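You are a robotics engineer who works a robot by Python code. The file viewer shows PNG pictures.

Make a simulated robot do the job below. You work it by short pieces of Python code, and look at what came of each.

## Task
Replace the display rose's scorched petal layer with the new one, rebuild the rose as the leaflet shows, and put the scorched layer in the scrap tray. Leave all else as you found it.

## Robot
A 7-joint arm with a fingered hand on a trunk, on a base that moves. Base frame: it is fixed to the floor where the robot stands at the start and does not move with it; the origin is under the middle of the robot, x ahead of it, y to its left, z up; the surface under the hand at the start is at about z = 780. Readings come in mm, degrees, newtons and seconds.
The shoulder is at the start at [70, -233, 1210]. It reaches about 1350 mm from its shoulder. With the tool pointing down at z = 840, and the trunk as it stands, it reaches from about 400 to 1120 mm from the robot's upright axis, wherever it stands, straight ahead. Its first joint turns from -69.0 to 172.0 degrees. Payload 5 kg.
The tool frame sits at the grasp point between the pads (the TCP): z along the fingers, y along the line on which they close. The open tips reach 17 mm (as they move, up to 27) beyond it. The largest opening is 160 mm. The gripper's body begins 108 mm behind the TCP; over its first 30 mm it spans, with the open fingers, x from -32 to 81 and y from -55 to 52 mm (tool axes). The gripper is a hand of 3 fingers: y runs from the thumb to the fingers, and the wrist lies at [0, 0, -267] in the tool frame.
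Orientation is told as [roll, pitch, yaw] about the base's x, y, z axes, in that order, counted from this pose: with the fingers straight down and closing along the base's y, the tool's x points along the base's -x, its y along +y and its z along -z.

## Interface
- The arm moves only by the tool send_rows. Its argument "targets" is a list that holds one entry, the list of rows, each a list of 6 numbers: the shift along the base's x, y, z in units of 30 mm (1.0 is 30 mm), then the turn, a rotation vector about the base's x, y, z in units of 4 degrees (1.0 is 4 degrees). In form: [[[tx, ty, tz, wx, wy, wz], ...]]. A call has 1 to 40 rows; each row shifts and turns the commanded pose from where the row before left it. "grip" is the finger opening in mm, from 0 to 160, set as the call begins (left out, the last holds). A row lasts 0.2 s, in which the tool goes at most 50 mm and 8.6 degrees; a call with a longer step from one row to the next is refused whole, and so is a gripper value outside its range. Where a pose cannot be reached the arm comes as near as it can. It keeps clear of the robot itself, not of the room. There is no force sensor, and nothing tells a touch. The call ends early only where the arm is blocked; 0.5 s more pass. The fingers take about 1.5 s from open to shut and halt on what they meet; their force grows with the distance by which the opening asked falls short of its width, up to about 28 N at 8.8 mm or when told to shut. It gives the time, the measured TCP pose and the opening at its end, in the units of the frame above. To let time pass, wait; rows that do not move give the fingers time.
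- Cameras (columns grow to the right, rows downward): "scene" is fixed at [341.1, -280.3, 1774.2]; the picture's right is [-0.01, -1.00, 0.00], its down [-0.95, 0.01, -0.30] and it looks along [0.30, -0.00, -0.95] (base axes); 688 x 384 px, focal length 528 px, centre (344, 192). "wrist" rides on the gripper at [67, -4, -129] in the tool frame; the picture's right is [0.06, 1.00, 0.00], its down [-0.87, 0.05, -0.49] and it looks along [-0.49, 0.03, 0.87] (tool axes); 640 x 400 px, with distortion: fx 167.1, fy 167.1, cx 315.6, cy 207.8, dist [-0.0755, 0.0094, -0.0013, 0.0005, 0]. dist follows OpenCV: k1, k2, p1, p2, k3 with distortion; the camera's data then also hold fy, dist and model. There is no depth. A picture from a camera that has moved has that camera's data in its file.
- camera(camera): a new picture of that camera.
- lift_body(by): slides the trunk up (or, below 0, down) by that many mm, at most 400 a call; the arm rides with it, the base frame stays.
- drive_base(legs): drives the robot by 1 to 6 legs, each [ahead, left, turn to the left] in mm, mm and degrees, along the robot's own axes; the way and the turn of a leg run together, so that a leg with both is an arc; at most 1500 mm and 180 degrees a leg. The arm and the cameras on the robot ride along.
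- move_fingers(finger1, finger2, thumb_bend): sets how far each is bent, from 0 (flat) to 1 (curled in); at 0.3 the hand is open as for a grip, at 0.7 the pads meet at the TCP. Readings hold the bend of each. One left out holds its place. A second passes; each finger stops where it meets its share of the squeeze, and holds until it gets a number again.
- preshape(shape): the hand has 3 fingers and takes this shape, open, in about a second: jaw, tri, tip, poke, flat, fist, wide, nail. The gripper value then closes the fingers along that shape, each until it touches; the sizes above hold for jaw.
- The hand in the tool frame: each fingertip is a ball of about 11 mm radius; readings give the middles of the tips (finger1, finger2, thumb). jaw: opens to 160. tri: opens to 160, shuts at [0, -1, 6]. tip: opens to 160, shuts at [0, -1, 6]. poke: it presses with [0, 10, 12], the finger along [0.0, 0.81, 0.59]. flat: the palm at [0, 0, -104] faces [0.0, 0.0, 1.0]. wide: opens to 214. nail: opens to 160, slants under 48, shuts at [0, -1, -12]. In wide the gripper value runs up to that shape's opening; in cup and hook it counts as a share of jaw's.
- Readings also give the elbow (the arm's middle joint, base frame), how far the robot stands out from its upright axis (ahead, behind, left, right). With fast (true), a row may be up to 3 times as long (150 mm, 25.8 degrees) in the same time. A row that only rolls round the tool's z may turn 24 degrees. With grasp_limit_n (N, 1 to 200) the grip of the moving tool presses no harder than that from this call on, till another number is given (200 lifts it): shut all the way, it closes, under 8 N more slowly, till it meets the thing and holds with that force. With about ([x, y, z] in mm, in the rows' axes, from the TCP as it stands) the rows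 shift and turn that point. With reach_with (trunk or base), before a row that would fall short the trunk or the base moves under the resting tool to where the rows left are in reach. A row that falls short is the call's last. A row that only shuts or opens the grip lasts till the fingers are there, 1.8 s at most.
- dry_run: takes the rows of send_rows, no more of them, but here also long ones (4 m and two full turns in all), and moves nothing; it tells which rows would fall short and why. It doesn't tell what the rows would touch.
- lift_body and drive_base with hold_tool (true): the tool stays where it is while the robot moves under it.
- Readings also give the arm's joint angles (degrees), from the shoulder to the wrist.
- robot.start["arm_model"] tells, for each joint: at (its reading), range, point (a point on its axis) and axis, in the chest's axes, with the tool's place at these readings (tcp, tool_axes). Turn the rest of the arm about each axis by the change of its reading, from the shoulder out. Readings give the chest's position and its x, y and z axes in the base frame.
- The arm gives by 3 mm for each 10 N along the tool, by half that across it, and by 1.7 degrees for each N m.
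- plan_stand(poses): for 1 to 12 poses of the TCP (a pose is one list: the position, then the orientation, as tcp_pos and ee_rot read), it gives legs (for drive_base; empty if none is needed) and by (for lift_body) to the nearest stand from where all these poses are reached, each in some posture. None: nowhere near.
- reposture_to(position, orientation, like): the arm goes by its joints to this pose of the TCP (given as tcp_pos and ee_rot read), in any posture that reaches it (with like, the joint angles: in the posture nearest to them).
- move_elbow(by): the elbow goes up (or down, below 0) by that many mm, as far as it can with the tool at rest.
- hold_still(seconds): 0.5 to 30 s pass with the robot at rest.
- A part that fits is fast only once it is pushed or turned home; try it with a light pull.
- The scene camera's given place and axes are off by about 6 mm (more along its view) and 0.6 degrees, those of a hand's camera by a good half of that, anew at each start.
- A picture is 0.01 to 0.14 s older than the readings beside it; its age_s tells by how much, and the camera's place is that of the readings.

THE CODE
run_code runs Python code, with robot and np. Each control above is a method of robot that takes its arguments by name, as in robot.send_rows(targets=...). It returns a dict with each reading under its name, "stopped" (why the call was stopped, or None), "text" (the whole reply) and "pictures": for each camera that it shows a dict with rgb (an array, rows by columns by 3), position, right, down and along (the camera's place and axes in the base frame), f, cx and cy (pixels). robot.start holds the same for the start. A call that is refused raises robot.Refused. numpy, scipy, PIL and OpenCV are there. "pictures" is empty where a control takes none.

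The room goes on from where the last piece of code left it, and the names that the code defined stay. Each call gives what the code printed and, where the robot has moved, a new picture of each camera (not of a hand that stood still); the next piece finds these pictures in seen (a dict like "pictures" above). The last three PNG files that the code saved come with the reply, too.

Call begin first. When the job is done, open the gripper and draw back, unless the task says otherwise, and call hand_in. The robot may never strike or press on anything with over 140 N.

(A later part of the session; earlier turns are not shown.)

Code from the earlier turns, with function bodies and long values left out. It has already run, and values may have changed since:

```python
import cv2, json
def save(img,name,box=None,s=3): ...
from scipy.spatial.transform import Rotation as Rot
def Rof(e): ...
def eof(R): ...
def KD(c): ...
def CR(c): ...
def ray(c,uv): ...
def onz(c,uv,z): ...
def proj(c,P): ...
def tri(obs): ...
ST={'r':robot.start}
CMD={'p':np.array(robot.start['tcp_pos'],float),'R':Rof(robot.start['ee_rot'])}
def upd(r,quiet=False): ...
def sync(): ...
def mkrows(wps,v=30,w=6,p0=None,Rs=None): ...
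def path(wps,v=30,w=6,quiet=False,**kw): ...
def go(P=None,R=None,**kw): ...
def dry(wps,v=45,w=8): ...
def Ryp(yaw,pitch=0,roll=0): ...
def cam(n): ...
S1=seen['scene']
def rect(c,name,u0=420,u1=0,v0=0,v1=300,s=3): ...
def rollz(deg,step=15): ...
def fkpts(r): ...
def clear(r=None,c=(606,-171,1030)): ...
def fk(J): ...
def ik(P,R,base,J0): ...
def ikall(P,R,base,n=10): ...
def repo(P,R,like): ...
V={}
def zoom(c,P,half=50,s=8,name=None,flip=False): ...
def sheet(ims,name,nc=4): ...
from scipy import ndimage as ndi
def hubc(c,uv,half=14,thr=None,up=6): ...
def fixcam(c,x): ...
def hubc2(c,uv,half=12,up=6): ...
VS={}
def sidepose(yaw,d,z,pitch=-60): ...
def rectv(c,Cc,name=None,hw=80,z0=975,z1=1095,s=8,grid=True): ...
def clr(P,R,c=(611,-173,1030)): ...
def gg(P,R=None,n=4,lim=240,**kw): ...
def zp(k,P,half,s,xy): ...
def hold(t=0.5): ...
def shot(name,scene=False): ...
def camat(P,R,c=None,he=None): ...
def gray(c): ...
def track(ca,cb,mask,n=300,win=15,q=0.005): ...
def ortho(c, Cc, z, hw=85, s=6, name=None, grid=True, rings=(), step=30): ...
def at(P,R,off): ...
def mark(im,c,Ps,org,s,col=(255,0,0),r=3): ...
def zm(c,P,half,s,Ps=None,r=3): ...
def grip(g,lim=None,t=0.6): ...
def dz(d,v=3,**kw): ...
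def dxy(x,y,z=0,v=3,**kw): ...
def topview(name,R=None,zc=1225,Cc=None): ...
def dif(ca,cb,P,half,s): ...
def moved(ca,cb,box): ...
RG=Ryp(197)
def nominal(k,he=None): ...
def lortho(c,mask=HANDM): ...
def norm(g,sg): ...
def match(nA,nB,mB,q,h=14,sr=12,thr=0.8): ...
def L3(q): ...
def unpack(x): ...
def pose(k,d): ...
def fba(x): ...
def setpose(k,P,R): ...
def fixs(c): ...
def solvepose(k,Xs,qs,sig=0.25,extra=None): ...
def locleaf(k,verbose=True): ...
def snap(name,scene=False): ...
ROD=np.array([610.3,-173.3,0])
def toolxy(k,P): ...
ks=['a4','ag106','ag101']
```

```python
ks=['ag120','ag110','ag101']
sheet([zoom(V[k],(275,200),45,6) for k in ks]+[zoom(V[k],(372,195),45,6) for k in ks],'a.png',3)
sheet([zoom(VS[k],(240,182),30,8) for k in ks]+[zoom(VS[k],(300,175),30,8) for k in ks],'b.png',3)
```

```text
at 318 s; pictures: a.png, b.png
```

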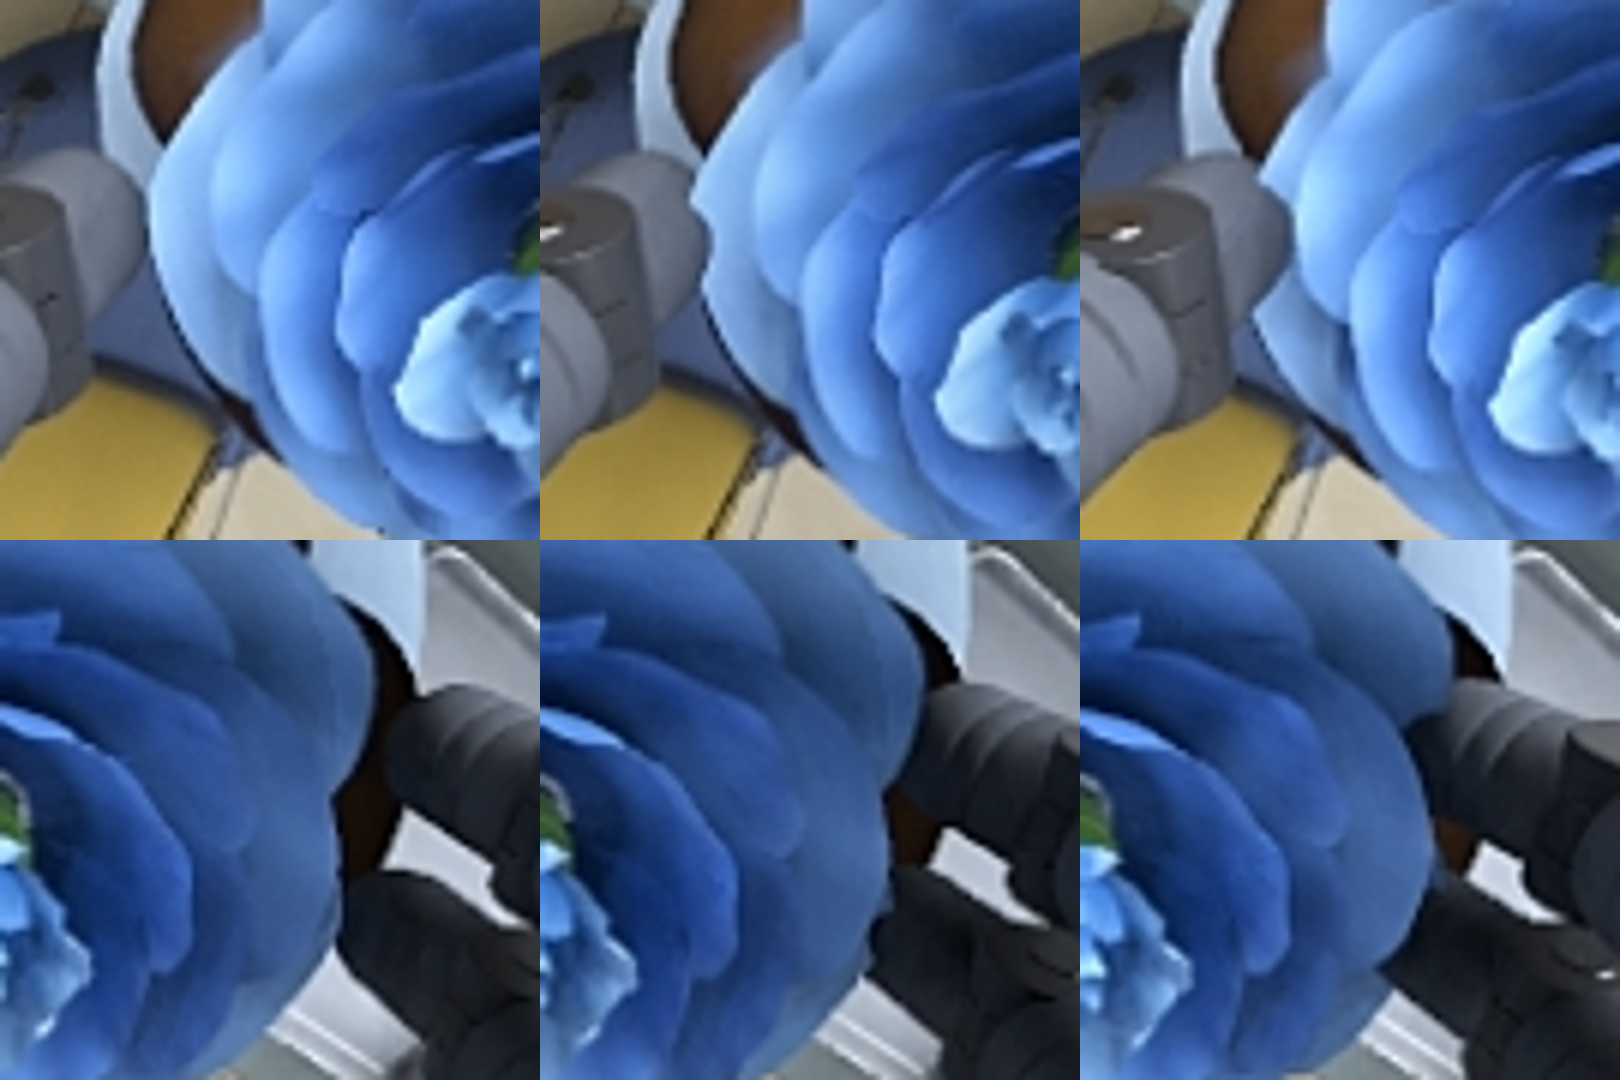

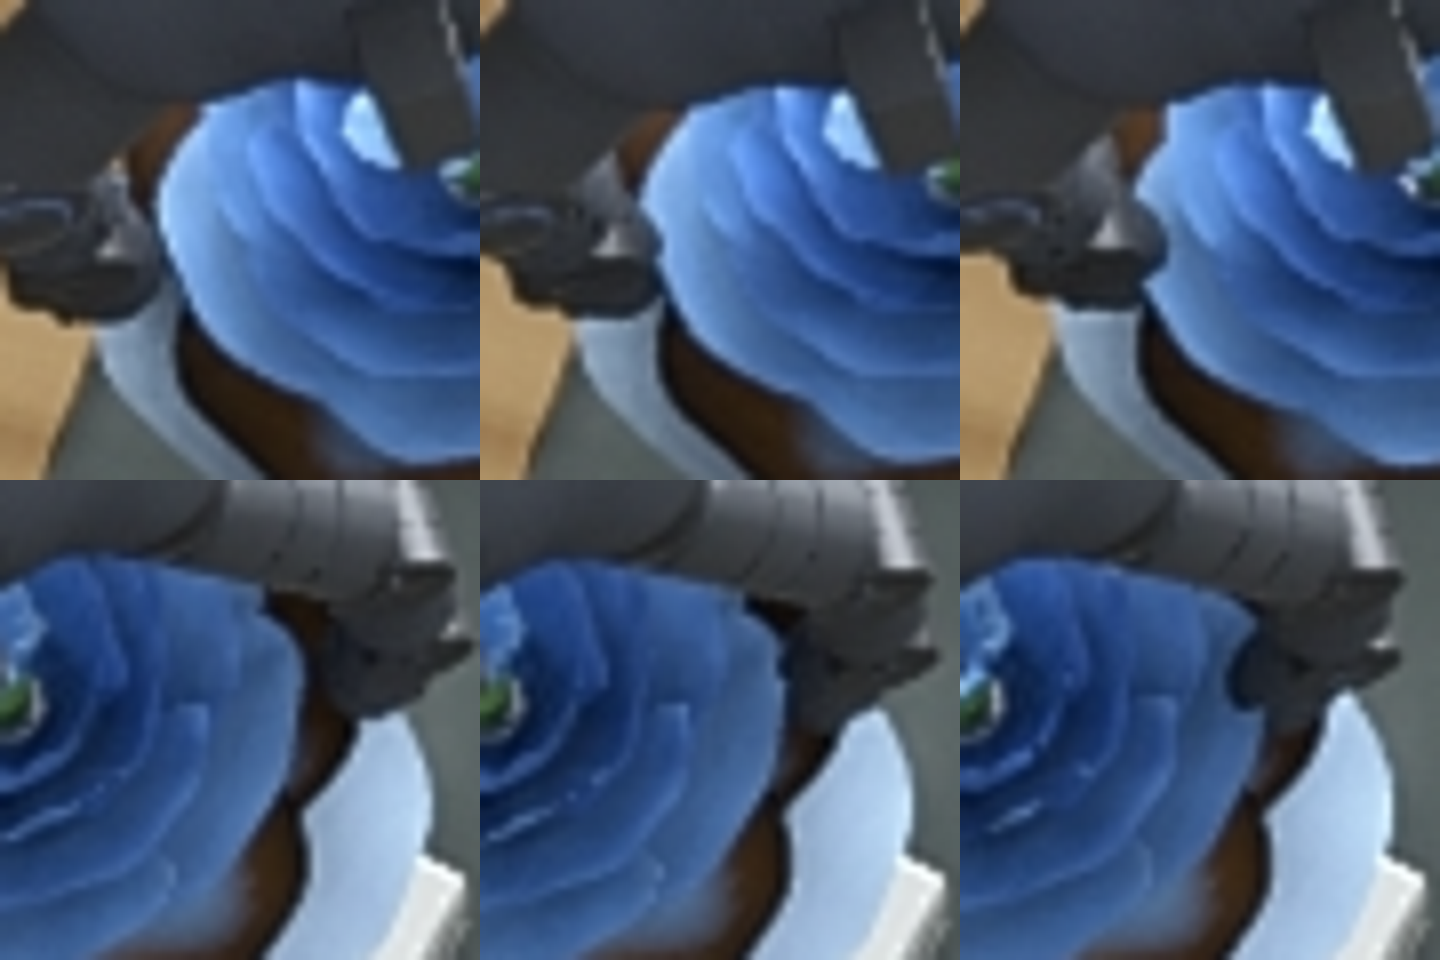

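```python
grip(96,3); shot('ag96',True)
ks=['ag101','ag96']
sheet([dif(VS[a],VS[b],(270,175),65,4) for a,b in [('ag120','ag101'),('ag101','ag96')]]+[zoom(V[k],(322,195),86,3).resize((520,520)) for k in ks],'a.png',2)
```

```text
grip 96 -> 94.1 [0.47, 0.47, 0.46] [[15.0, 57.1, 5.8], [-14.8, 57.8, 5.7], [-0.1, -60.1, 4.7]] [611.2, -172.2, 1028.9] [-0.1, 0.0, -163.2]
at 323 s; pictures: scene, wrist, a.png
```

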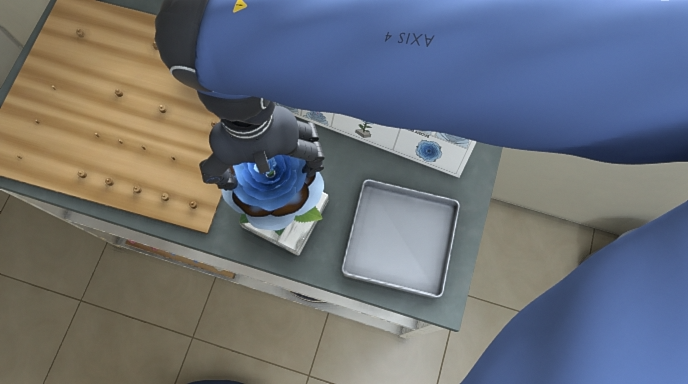

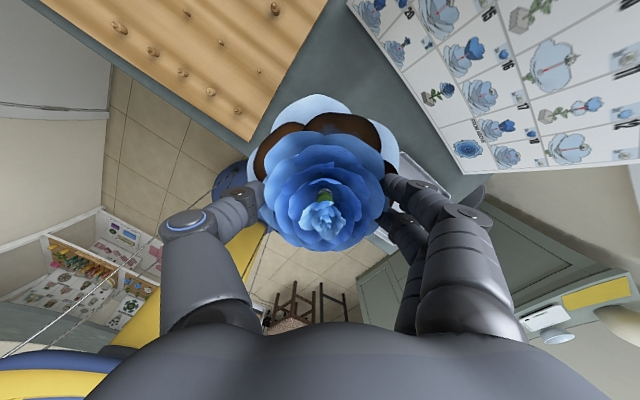

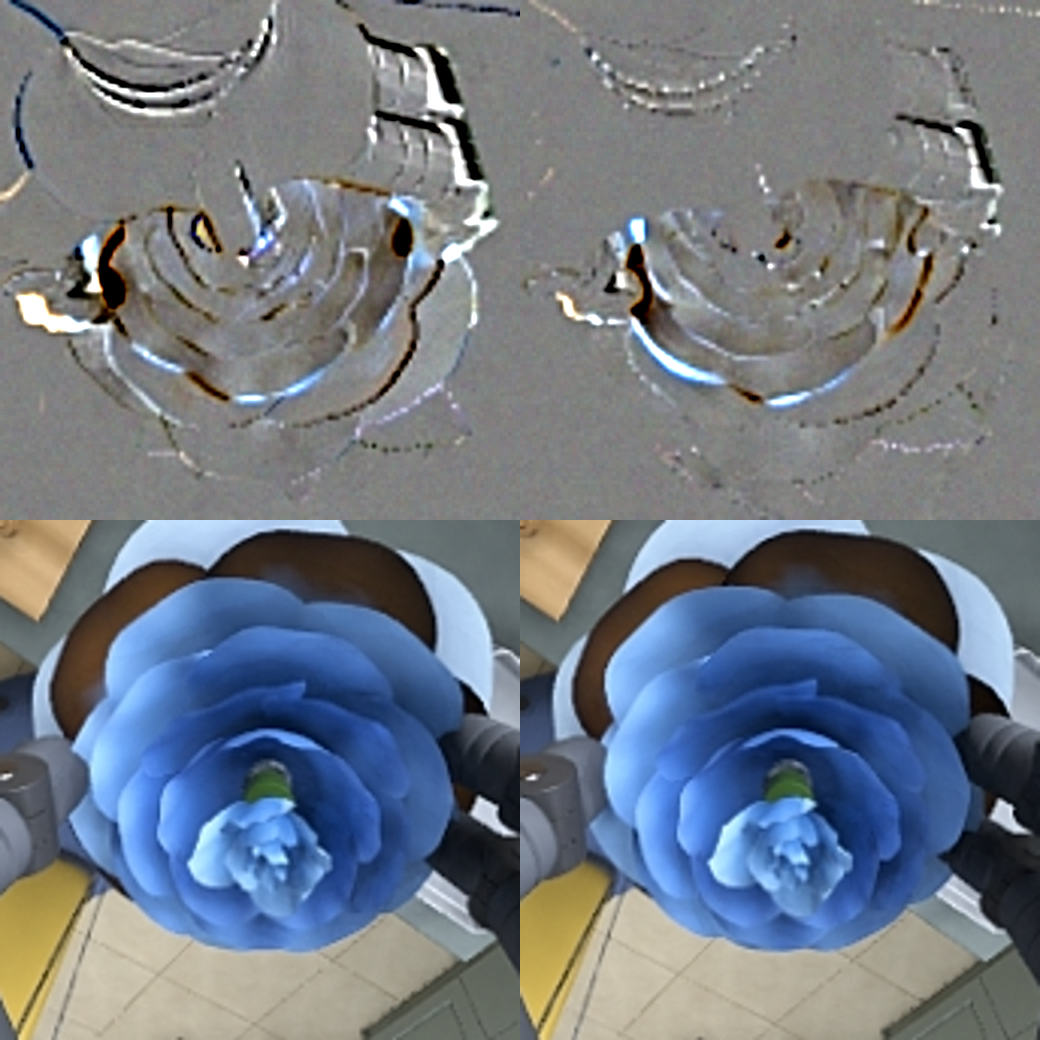

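```python
dz(4,v=1); shot('al1',True); locleaf('al1'); print(ST['r']['opening'],ST['r']['fingertips'])
ks=['ag96','al1']
sheet([dif(VS['ag96'],VS['al1'],(270,175),65,4),dif(V['ag96'],V['al1'],(322,195),86,3).resize((520,520))]+[zoom(V[k],(322,195),86,3).resize((520,520)) for k in ks],'a.png',2)
```

```text
t 325.8 tcp [610.9, -172.9, 1032.4] rot [-0.1, 0.0, -163.2] open 94.2 stop None J [117.3, 46.9, -127.3, 126.0, -66.1, 5.1, -122.8]
al1 n 39 tcp [ 610.53 -170.77 1032.8 ] rot [  -0.21   -0.05 -163.19] sd [0.27 0.25 0.3 ] rms 0.12
95.6 [[14.4, 59.5, 6.1], [-15.4, 59.1, 6.3], [-0.7, -59.0, 4.4]]
at 326 s; pictures: scene, wrist, a.png
```

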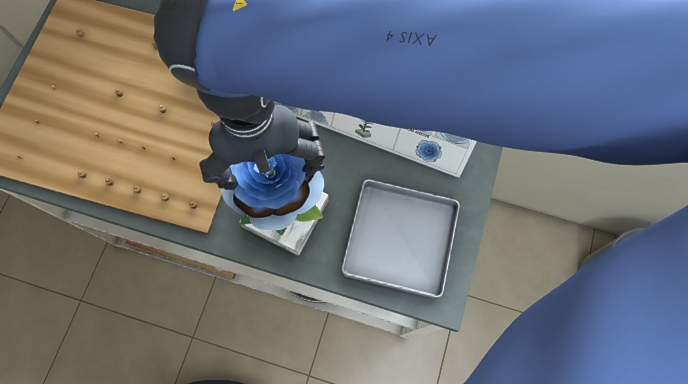

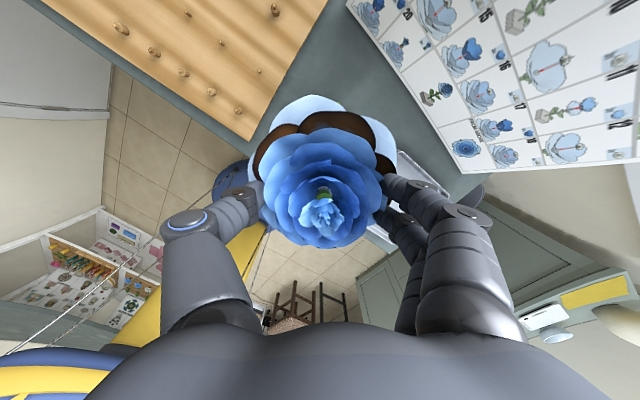

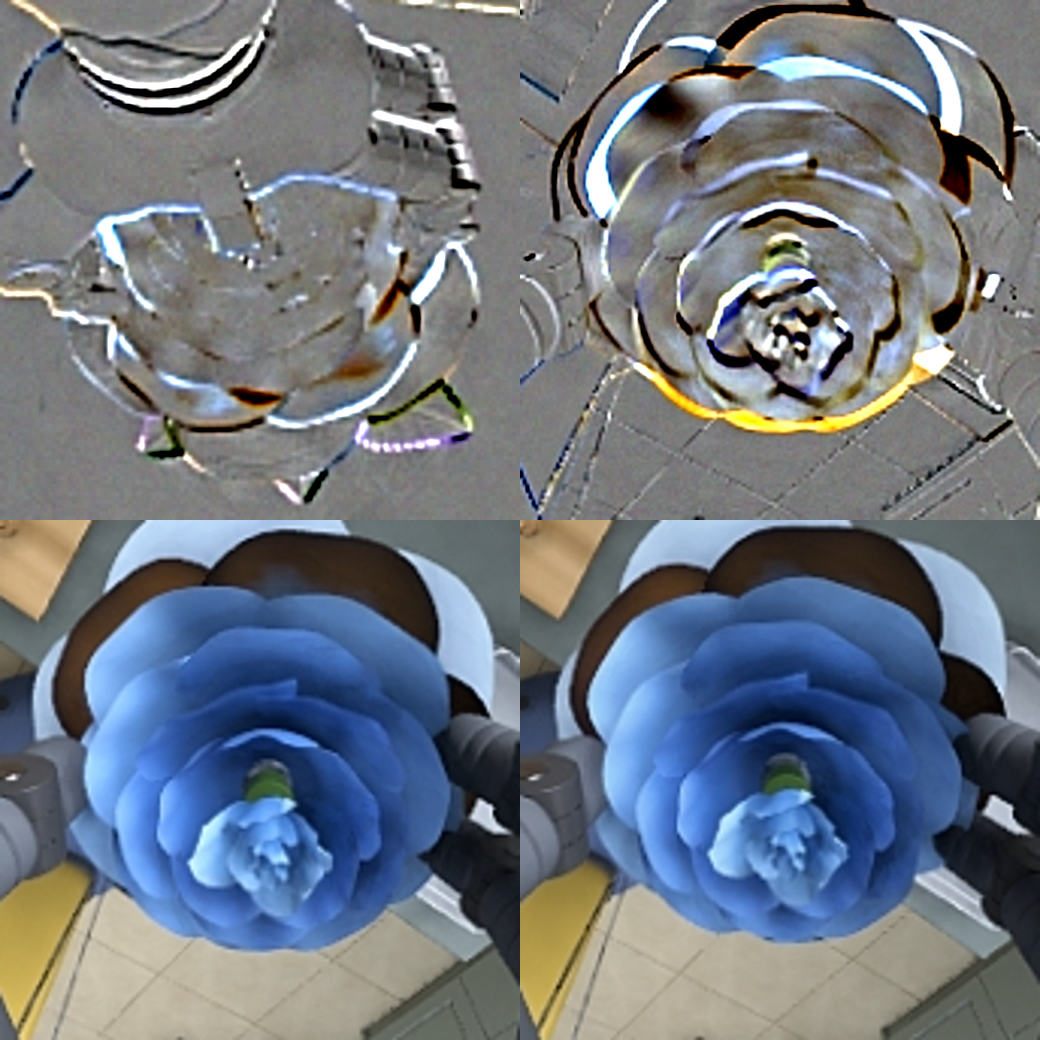

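```python
grip(136,200); shot('ar',True)
dz(65,v=8); topview('top3'); locleaf('top3')
ortho(V['top3'],ROD,1026,90,6,'a.png',rings=(63,80))
sheet([zoom(V[k],(322,195),86,3).resize((520,520)) for k in ['a2','al1','ar']],'b.png',3)
```

```text
grip 136 -> 135.4 [0.36, 0.36, 0.36] [[14.7, 77.9, 6.0], [-15.8, 78.1, 6.7], [0.5, -80.5, 5.1]] [611.0, -172.7, 1032.3] [-0.1, 0.0, -163.2]
t 334.0 tcp [609.9, -170.9, 1099.6] rot [-0.1, 0.0, -163.2] open 135.5 stop None J [122.8, 47.6, -124.9, 127.0, -69.7, 11.4, -122.2]
t 335.3 tcp [552.9, -199.1, 1092.9] rot [-0.1, 0.1, -163.2] open 135.5 stop None J [124.4, 53.1, -126.0, 134.1, -71.0, 9.0, -120.9]
top3 n 35 tcp [ 552.97 -197.62 1093.69] rot [  -0.23   -0.05 -163.19] sd [0.33 0.33 0.34] rms 0.08
at 336 s; pictures: scene, wrist, a.png, b.png
```

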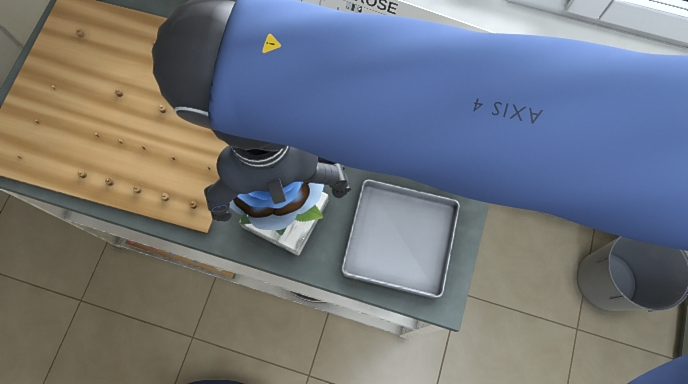

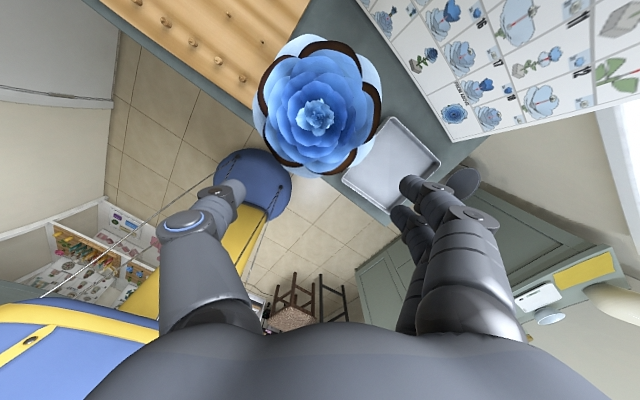

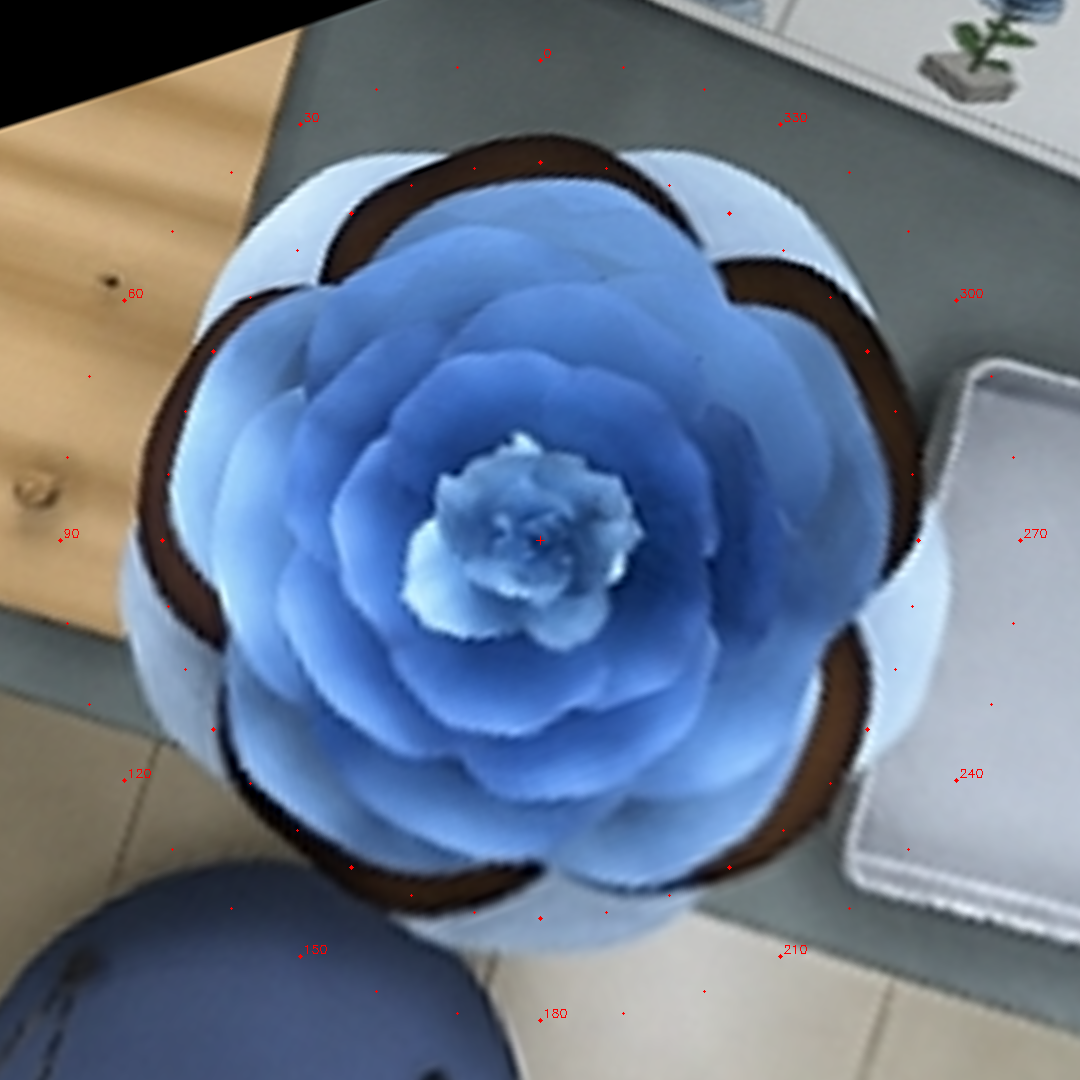

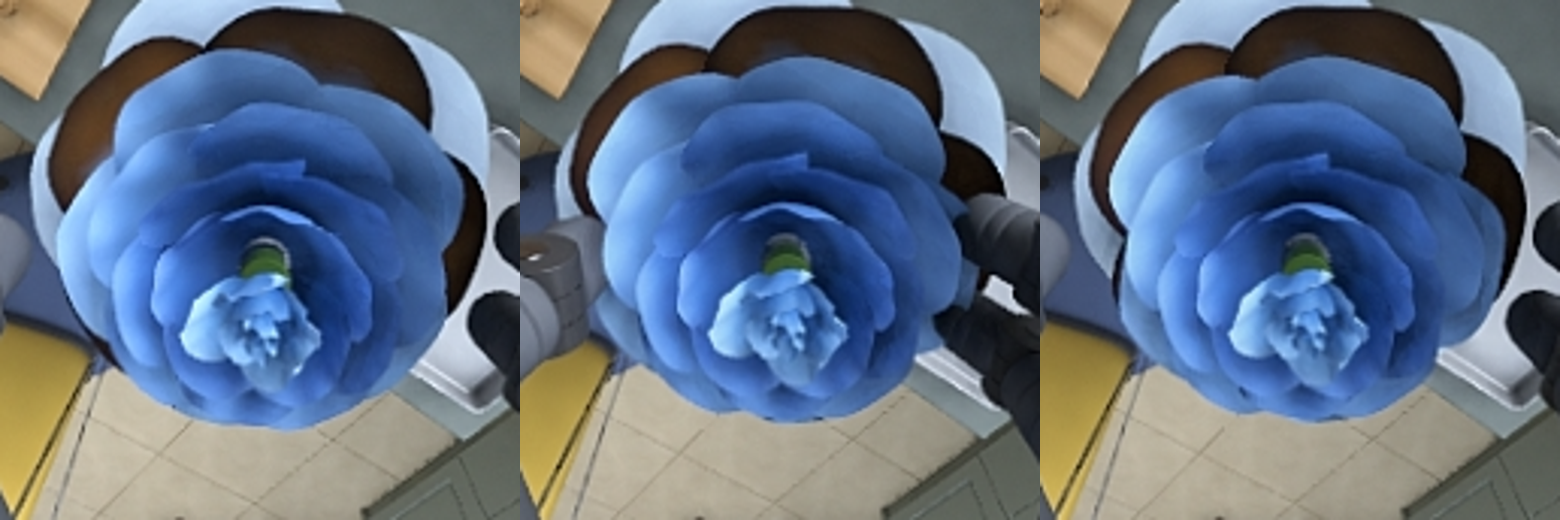

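```python
SCF=VS['top3']
def chroma(c):
    a=ndi.gaussian_filter(c['rgb'].astype(np.float32),(0.7,0.7,0)); return np.log((a[...,2]+8)/(a[...,0]+8))
def arcmask(r,z,a0,a1,w=5):
    m=np.zeros((384,688),np.uint8); a=np.radians(np.arange(a0,a1,2))
    cv2.polylines(m,[proj(SCF,ROD+np.c_[r*np.cos(a),r*np.sin(a),np.full(len(a),z)]).round().astype(np.int32)],False,1,w); return m>0
MK={'L3':arcmask(59,1025,170,250,7),'L2':arcmask(73,1010,170,250,5)}
def mv(ca,cb):
    d=chroma(cb)-chroma(ca); return {k:round(float(d[m].std()*100),1) for k,m in MK.items()}
for a,b in [('a0','a1031'),('a2','ag120'),('ag120','a3'),('a3','ag116'),('a3','ag110'),('ag101','ag96')]: print(a,b,mv(VS[a],VS[b]))
THUMB=np.array([0,-92.3,4.7])
def thumbpose(th,r,z,R=None):
    R=Ryp(th-270) if R is None else R
    return at(ROD+[r*np.cos(np.radians(th)),r*np.sin(np.radians(th)),z],R,THUMB),R
def probe(th,pts,thr=4,tag='pr'):
    go(*thumbpose(th,*pts[0]),v=5,w=8,quiet=True); shot(tag+'0',True); log=[]
    for r,z in pts[1:]:
        go(*thumbpose(th,r,z),v=2,quiet=True); shot(tag,True); m=mv(VS[tag+'0'],VS[tag])
        q=V[tag]['tcp']+V[tag]['R']@THUMB-ROD; log.append((round(float(np.hypot(*q[:2])),1),round(float(q[2]),1),m['L3'],m['L2']))
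        if max(m.values())>thr: break
    print(th,log[-4:],'HIT' if max(m.values())>thr else 'free')
    go(*thumbpose(th,*pts[0]),v=4,quiet=True); return log
grip(160)
go(ROD+[0,0,1100],Ryp(158),w=8)
go(*thumbpose(68,86,1060),v=15)
for z in [1034,1028,1022]:
    probe(68,[(86,z)]+[(r,z) for r in np.arange(78,60,-1.5)])
```

```text
a0 a1031 {'L3': 1.7, 'L2': 0.5}
a2 ag120 {'L3': 1.8, 'L2': 0.4}
ag120 a3 {'L3': 1.4, 'L2': 0.4}
a3 ag116 {'L3': 1.5, 'L2': 0.5}
a3 ag110 {'L3': 6.8, 'L2': 0.7}
ag101 ag96 {'L3': 13.9, 'L2': 0.8}
grip 160 -> 159.8 [0.3, 0.3, 0.3] [[15.4, 90.7, 7.3], [-15.4, 91.0, 7.0], [0.5, -92.1, 4.7]] [552.3, -198.6, 1094.3] [-0.1, 0.0, -163.2]
t 338.7 tcp [611.3, -172.3, 1099.3] rot [-0.2, -0.2, 157.8] open 159.8 stop None J [121.9, 48.1, -123.7, 126.8, -70.5, 11.2, -83.3]
t 339.6 tcp [608.1, -178.5, 1063.8] rot [-0.2, -0.1, 157.8] open 159.8 stop None J [119.2, 48.3, -125.4, 126.8, -68.6, 7.5, -84.0]
68 [(78.9, 1033.7, 4.8, 3.3)] HIT
68 [(78.9, 1028.4, 5.0, 3.1)] HIT
68 [(78.8, 1021.8, 5.2, 2.4)] HIT
at 352 s; pictures: scene, wrist
```

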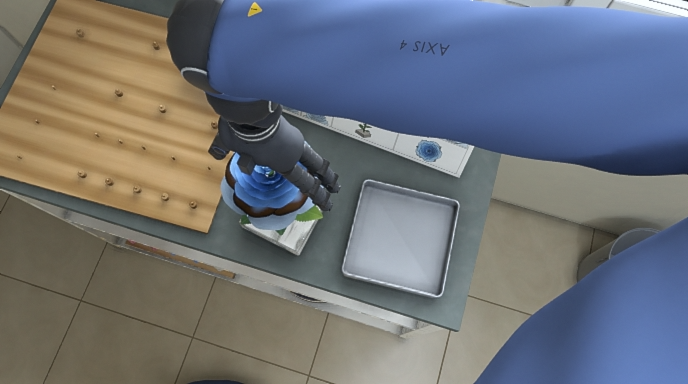

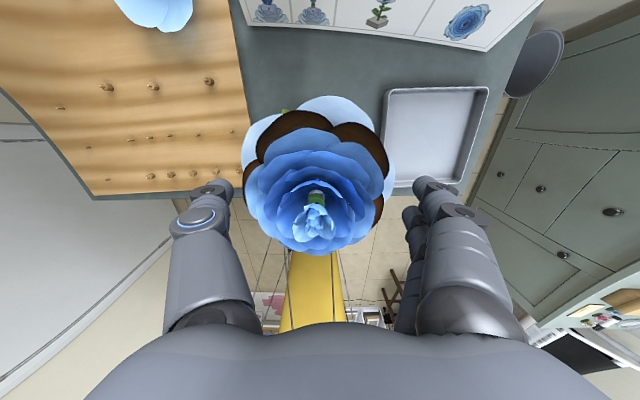

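```python
MK={'L3':arcmask(58,1025,135,205,7),'L2':arcmask(72,1010,135,200,6)}
for z in [1034,1028,1022]:
    probe(68,[(86,z)]+[(r,z) for r in np.arange(78,60,-1.5)],thr=3.5)
```

```text
ERR [ 2.74 -0.07 -1.7 ]
68 [(75.0, 1034.5, 2.0, 0.9), (73.1, 1033.6, 2.1, 1.0), (71.1, 1034.2, 2.2, 0.8), (70.6, 1033.8, 3.9, 1.4)] HIT
  ERR [ 1.66  1.94 -0.3 ]
68 [(75.2, 1028.6, 1.8, 1.1), (75.1, 1027.3, 1.9, 1.0), (73.3, 1028.3, 2.1, 1.2), (71.7, 1029.1, 4.7, 0.9)] HIT
  ERR [ 2.86 -0.36  0.5 ]
68 [(76.1, 1022.2, 1.7, 1.2), (75.3, 1022.0, 1.7, 0.8), (73.1, 1022.1, 2.5, 1.1), (71.7, 1022.6, 8.0, 2.0)] HIT
at 384 s; pictures: scene, wrist
```

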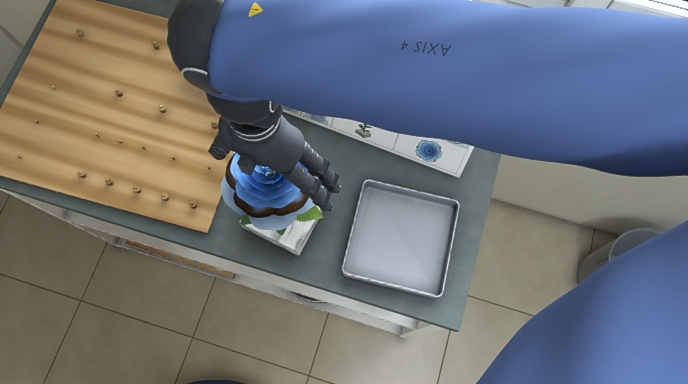

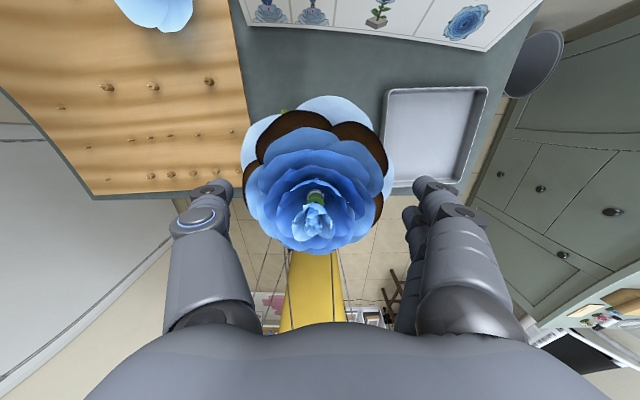

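```python
for th in [56,80,92,104]:
    go(*thumbpose(th,86,1025),v=5,w=3,quiet=True)
    probe(th,[(80,1025)]+[(r,1025) for r in np.arange(75,56,-1.5)],thr=3.5)
go(*thumbpose(104,86,1025),v=5,w=3)
```

```text
56 [(70.5, 1025.2, 1.8, 1.3), (68.8, 1025.0, 1.8, 1.2), (67.5, 1025.2, 2.0, 1.3), (65.2, 1025.6, 4.2, 1.5)] HIT
80 [(74.0, 1024.6, 1.6, 1.0), (72.6, 1025.2, 1.8, 1.0), (70.7, 1023.8, 2.5, 1.0), (68.7, 1023.3, 5.9, 2.0)] HIT
  ERR [2.6  0.69 0.2 ]
  ERR [ 2.64  0.49 -0.9 ]
  ERR [ 2.78  1.38 -0.1 ]
92 [(68.3, 1025.3, 2.4, 1.0), (65.8, 1025.9, 2.6, 0.9), (65.1, 1025.8, 2.7, 0.9), (62.8, 1025.3, 6.5, 1.6)] HIT
  ERR [2.08 2.01 0.1 ]
  ERR [ 2.42  0.73 -0.6 ]
  ERR [2.49 0.6  0.7 ]
  ERR [ 2.93  0.65 -0.6 ]
  ERR [2.25 1.59 0.1 ]
104 [(66.4, 1025.2, 1.8, 0.9), (64.7, 1025.3, 1.9, 0.8), (62.8, 1025.0, 2.0, 1.1), (62.3, 1024.9, 3.9, 1.4)] HIT
  ERR [ 2.82 -0.77  0.2 ]
t 440.6 tcp [614.3, -178.5, 1029.4] rot [-0.2, 0.1, -165.9] open 159.8 stop None J [114.5, 48.6, -124.3, 125.3, -68.3, 4.1, -121.5]
  ERR [ 2.48  0.91 -0.3 ]
at 441 s; pictures: scene, wrist
```

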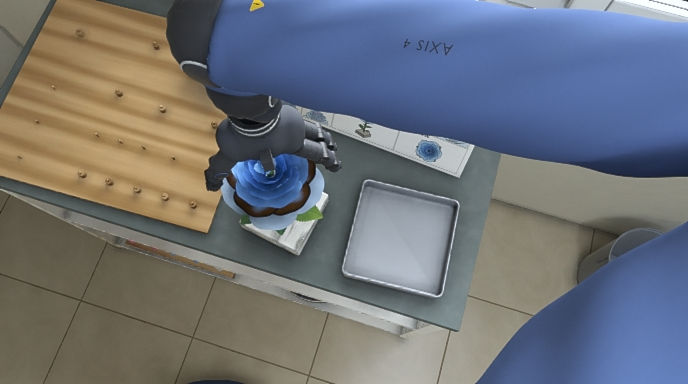

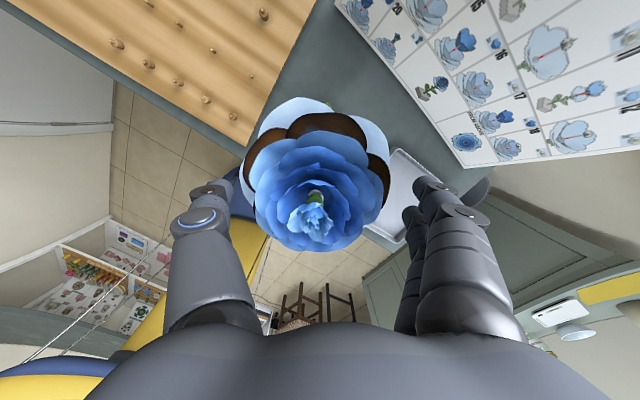

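```python
import io,contextlib
def qprobe(th,z,r0=78,r1=54,step=1.5,thr=3.5):
    with contextlib.redirect_stdout(io.StringIO()) as f:
        go(*thumbpose(th,88,z),v=5,w=3,quiet=True)
        log=probe(th,[(r0+4,z)]+[(r,z) for r in np.arange(r0,r1,-step)],thr=thr)
        go(*thumbpose(th,88,z),v=5,w=3,quiet=True)
    print(th,z,log[-3:])
for z in [1031,1019,1014,1009]: qprobe(106,z,72)
go(*thumbpose(106,88,1025),v=5,quiet=True)
for z in [1031,1019]: qprobe(87,z,75)
```

```text
106 1031 [(60.8, 1030.3, 2.5, 1.0), (58.7, 1030.2, 3.3, 1.2), (56.7, 1031.1, 5.3, 2.1)]
106 1019 [(64.3, 1018.5, 2.5, 1.0), (63.1, 1018.9, 3.3, 1.1), (62.4, 1020.2, 4.4, 1.4)]
106 1014 [(70.2, 1014.7, 1.8, 0.9), (69.1, 1014.5, 2.4, 0.9), (65.9, 1014.1, 8.3, 2.5)]
106 1009 [(70.4, 1009.2, 2.2, 1.1), (70.1, 1010.2, 2.7, 1.2), (68.4, 1009.7, 6.6, 2.0)]
87 1031 [(63.8, 1031.4, 2.3, 1.0), (63.0, 1032.4, 3.4, 1.1), (59.5, 1031.7, 4.1, 1.0)]
87 1019 [(73.0, 1019.3, 1.7, 0.9), (71.8, 1020.4, 1.9, 0.9), (70.2, 1019.1, 4.7, 1.6)]
at 525 s; pictures: scene, wrist
```

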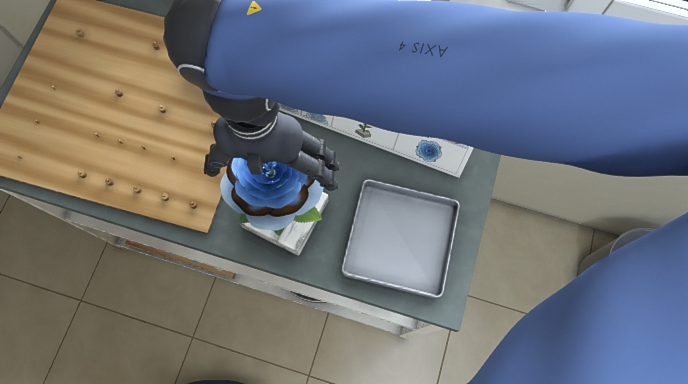

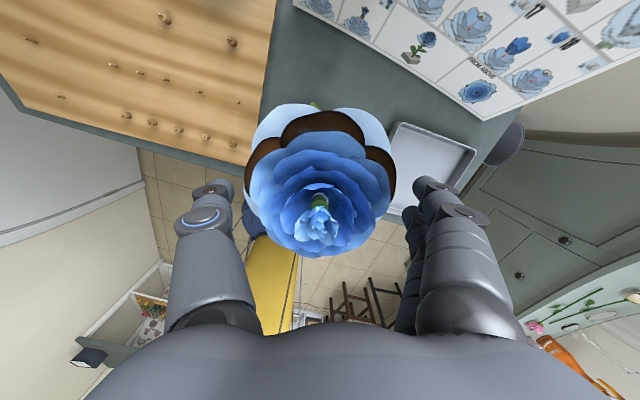

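```python
go(CMD['p']+[0,0,65],v=10)
topview('top4',Ryp(197)); locleaf('top4')
ortho(V['top4'],ROD,1026,90,6,'a.png',rings=(63,80))
```

```text
t 526.7 tcp [611.7, -175.9, 1087.9] rot [-0.2, 0.2, 177.2] open 160.1 stop None J [118.9, 49.2, -121.3, 126.6, -72.1, 9.3, -103.5]
t 528.0 tcp [552.8, -199.5, 1093.2] rot [-0.2, 0.2, -162.8] open 160.1 stop None J [122.1, 54.3, -122.5, 134.2, -73.4, 8.8, -121.4]
top4 n 36 tcp [ 552.83 -197.87 1093.63] rot [  -0.35    0.11 -162.96] sd [0.32 0.33 0.33] rms 0.07
at 529 s; pictures: scene, wrist, a.png
```

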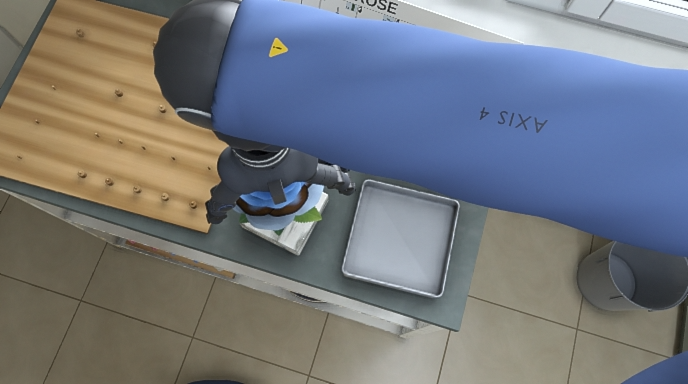

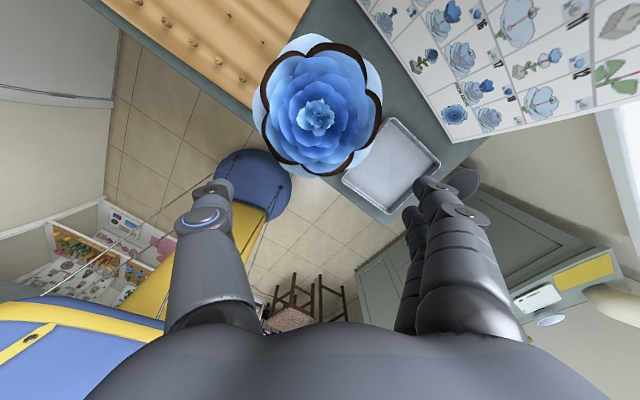

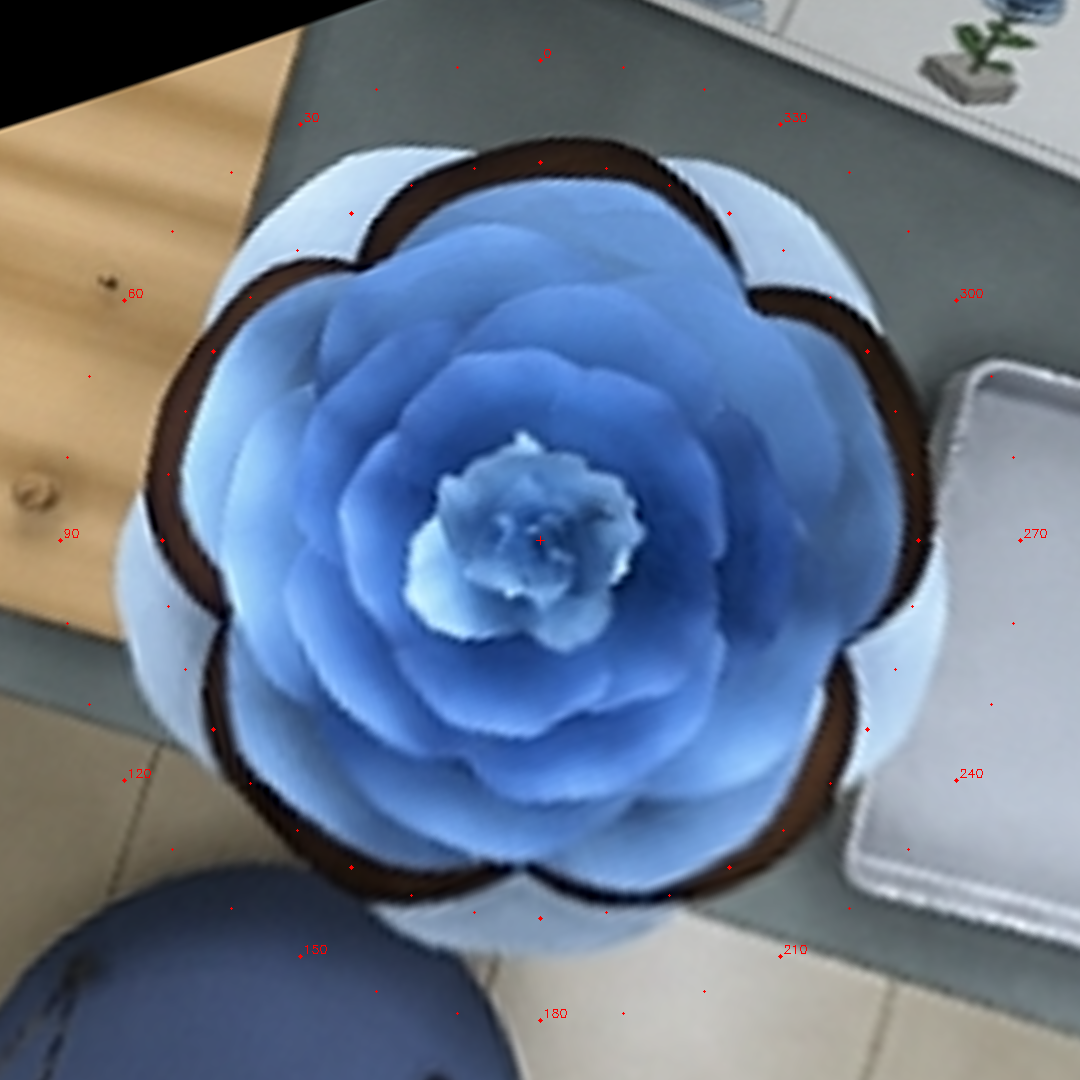

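```python
def Rx(a): return Rot.from_euler('x',a,degrees=True).as_matrix()
RG=Ryp(194)@Rx(-1.15)
def servo(target,name,tol=0.45,n=4,loc=None,wz=1,verbose=True):
    loc=loc or locleaf
    for i in range(n):
        shot(name,True); loc(name,False); e=np.array(target)-V[name]['tcp']; e[2]*=wz
        if np.abs(e).max()<tol or i==n-1: break
        with contextlib.redirect_stdout(io.StringIO()): go(CMD['p']+e*0.9,v=1,quiet=True)
    if verbose: print(name,'tcp',V[name]['tcp'],'err',e,'it',i,'rot',eof(V[name]['R']))
    return V[name]
MK={'L3':arcmask(58,1025,150,230,7),'L2':arcmask(72,1010,150,230,6)}
GP=at(ROD+[0,0,0],Ryp(194),(0,0.8,0))
go(GP+[0,0,1090],RG,grip=124); go(GP+[0,0,1045],v=10); go(GP+[0,0,1032],v=3)
servo(GP+[0,0,1032],'k0')
grip(116); shot('k1',True); print(mv(VS['k0'],VS['k1']))
ks=['k1']
for z in [1028,1026,1024.5]:
    k='k%d'%z; dz(z-V[ks[-1]]['tcp'][2],v=1,quiet=True); shot(k,True); locleaf(k); m=mv(VS['k0'],VS[k]); print(m); ks.append(k)
    if max(m.values())>3.5: break
sheet([dif(VS['k0'],VS[k],(270,175),65,3) for k in ks]+[zoom(V[k],(322,195),86,3).resize((390,390)) for k in ks],'a.png',len(ks))
```

```text
t 529.6 tcp [612.2, -172.9, 1089.6] rot [1.2, -0.1, -166.1] open 125.6 stop None J [119.2, 47.8, -121.5, 126.7, -72.6, 9.2, -119.0]
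t 531.1 tcp [611.5, -170.1, 1044.6] rot [1.2, 0.0, -166.1] open 122.6 stop None J [115.4, 47.2, -123.2, 126.3, -70.1, 4.7, -119.0]
  ERR [ 1.39  2.42 -0.4 ]
t 532.5 tcp [612.9, -172.8, 1032.2] rot [1.1, 0.0, -166.1] open 122.6 stop None J [114.2, 47.2, -123.5, 125.8, -69.5, 3.6, -119.4]
  ERR [ 2.79 -0.28  0.2 ]
k0 tcp [ 609.87 -172.3  1031.33] err [ 0.23 -0.22  0.67] it 3 rot [   0.97    0.05 -166.16]
grip 116 -> 113.1 [0.41, 0.41, 0.43] [[15.2, 68.5, 6.2], [-15.7, 68.0, 6.3], [0.4, -68.9, 4.3]] [610.7, -173.8, 1031.6] [1.1, 0.0, -166.1]
{'L3': 1.4, 'L2': 0.7}
k1028 n 39 tcp [ 609.74 -172.76 1028.37] rot [   0.95    0.07 -166.12] sd [0.27 0.25 0.3 ] rms 0.1
{'L3': 1.5, 'L2': 0.6}
k1026 n 39 tcp [ 609.18 -171.98 1025.62] rot [   1.01    0.1  -166.15] sd [0.27 0.25 0.3 ] rms 0.09
{'L3': 1.8, 'L2': 0.7}
k1024 n 39 tcp [ 609.4  -172.23 1024.28] rot [   0.98    0.08 -166.14] sd [0.27 0.24 0.3 ] rms 0.09
{'L3': 3.3, 'L2': 1.7}
at 543 s; pictures: scene, wrist, a.png
```

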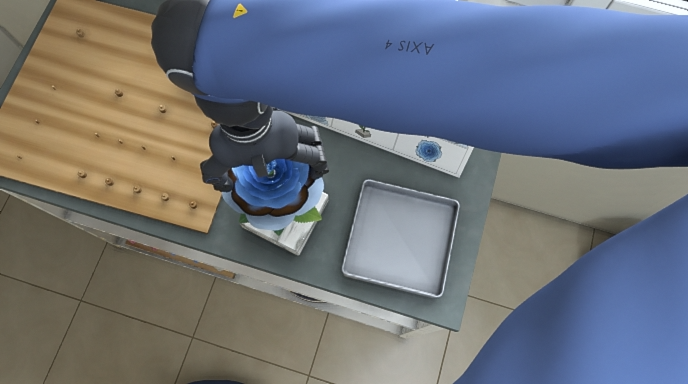

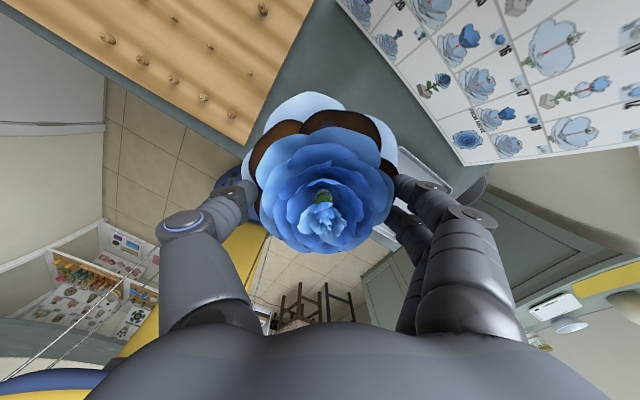

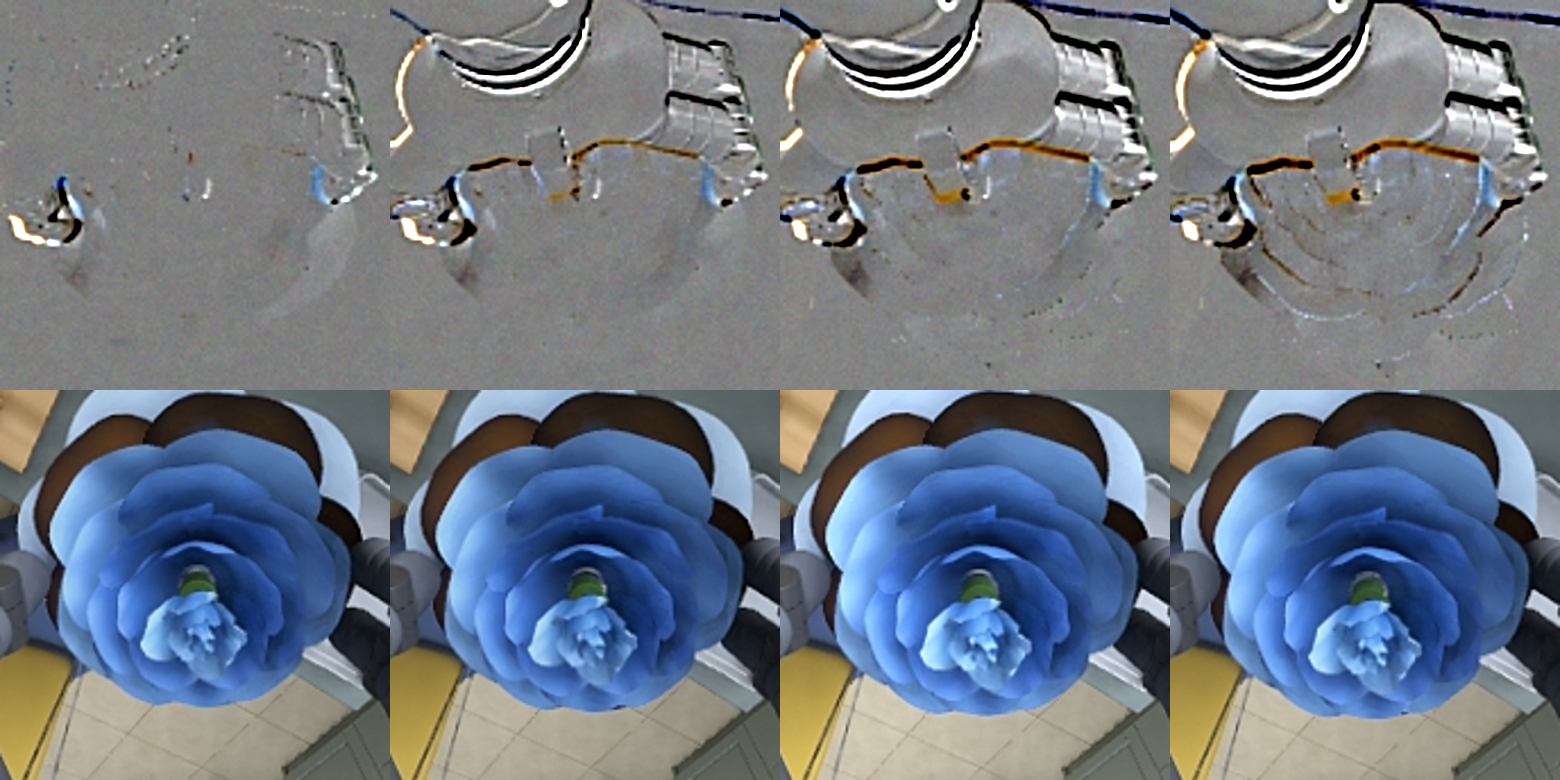

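```python
ks=[]
for g in [108,103,98]:
    grip(g,4); k='kg%d'%g; shot(k,True); ks.append(k); print(mv(VS['k0'],VS[k]))
sheet([dif(VS['k0'],VS[k],(270,175),65,4) for k in ks]+[zoom(V[k],(322,195),86,3).resize((520,520)) for k in ks],'a.png',3)
```

```text
grip 108 -> 107.4 [0.43, 0.43, 0.44] [[15.0, 65.2, 7.2], [-15.4, 64.1, 6.9], [-0.5, -64.9, 4.8]] [608.4, -174.4, 1023.1] [1.1, 0.0, -166.1]
{'L3': 6.7, 'L2': 3.2}
grip 103 -> 100.2 [0.45, 0.45, 0.45] [[15.6, 61.6, 7.2], [-14.9, 60.0, 6.6], [0.8, -61.6, 5.7]] [608.3, -174.3, 1023.2] [1.1, 0.0, -166.1]
{'L3': 9.0, 'L2': 2.1}
grip 98 -> 96.1 [0.46, 0.46, 0.46] [[15.0, 58.3, 6.5], [-15.6, 59.2, 6.5], [0.0, -60.4, 5.6]] [608.3, -174.3, 1023.1] [1.1, 0.0, -166.1]
{'L3': 10.3, 'L2': 2.1}
at 550 s; pictures: scene, wrist, a.png
```

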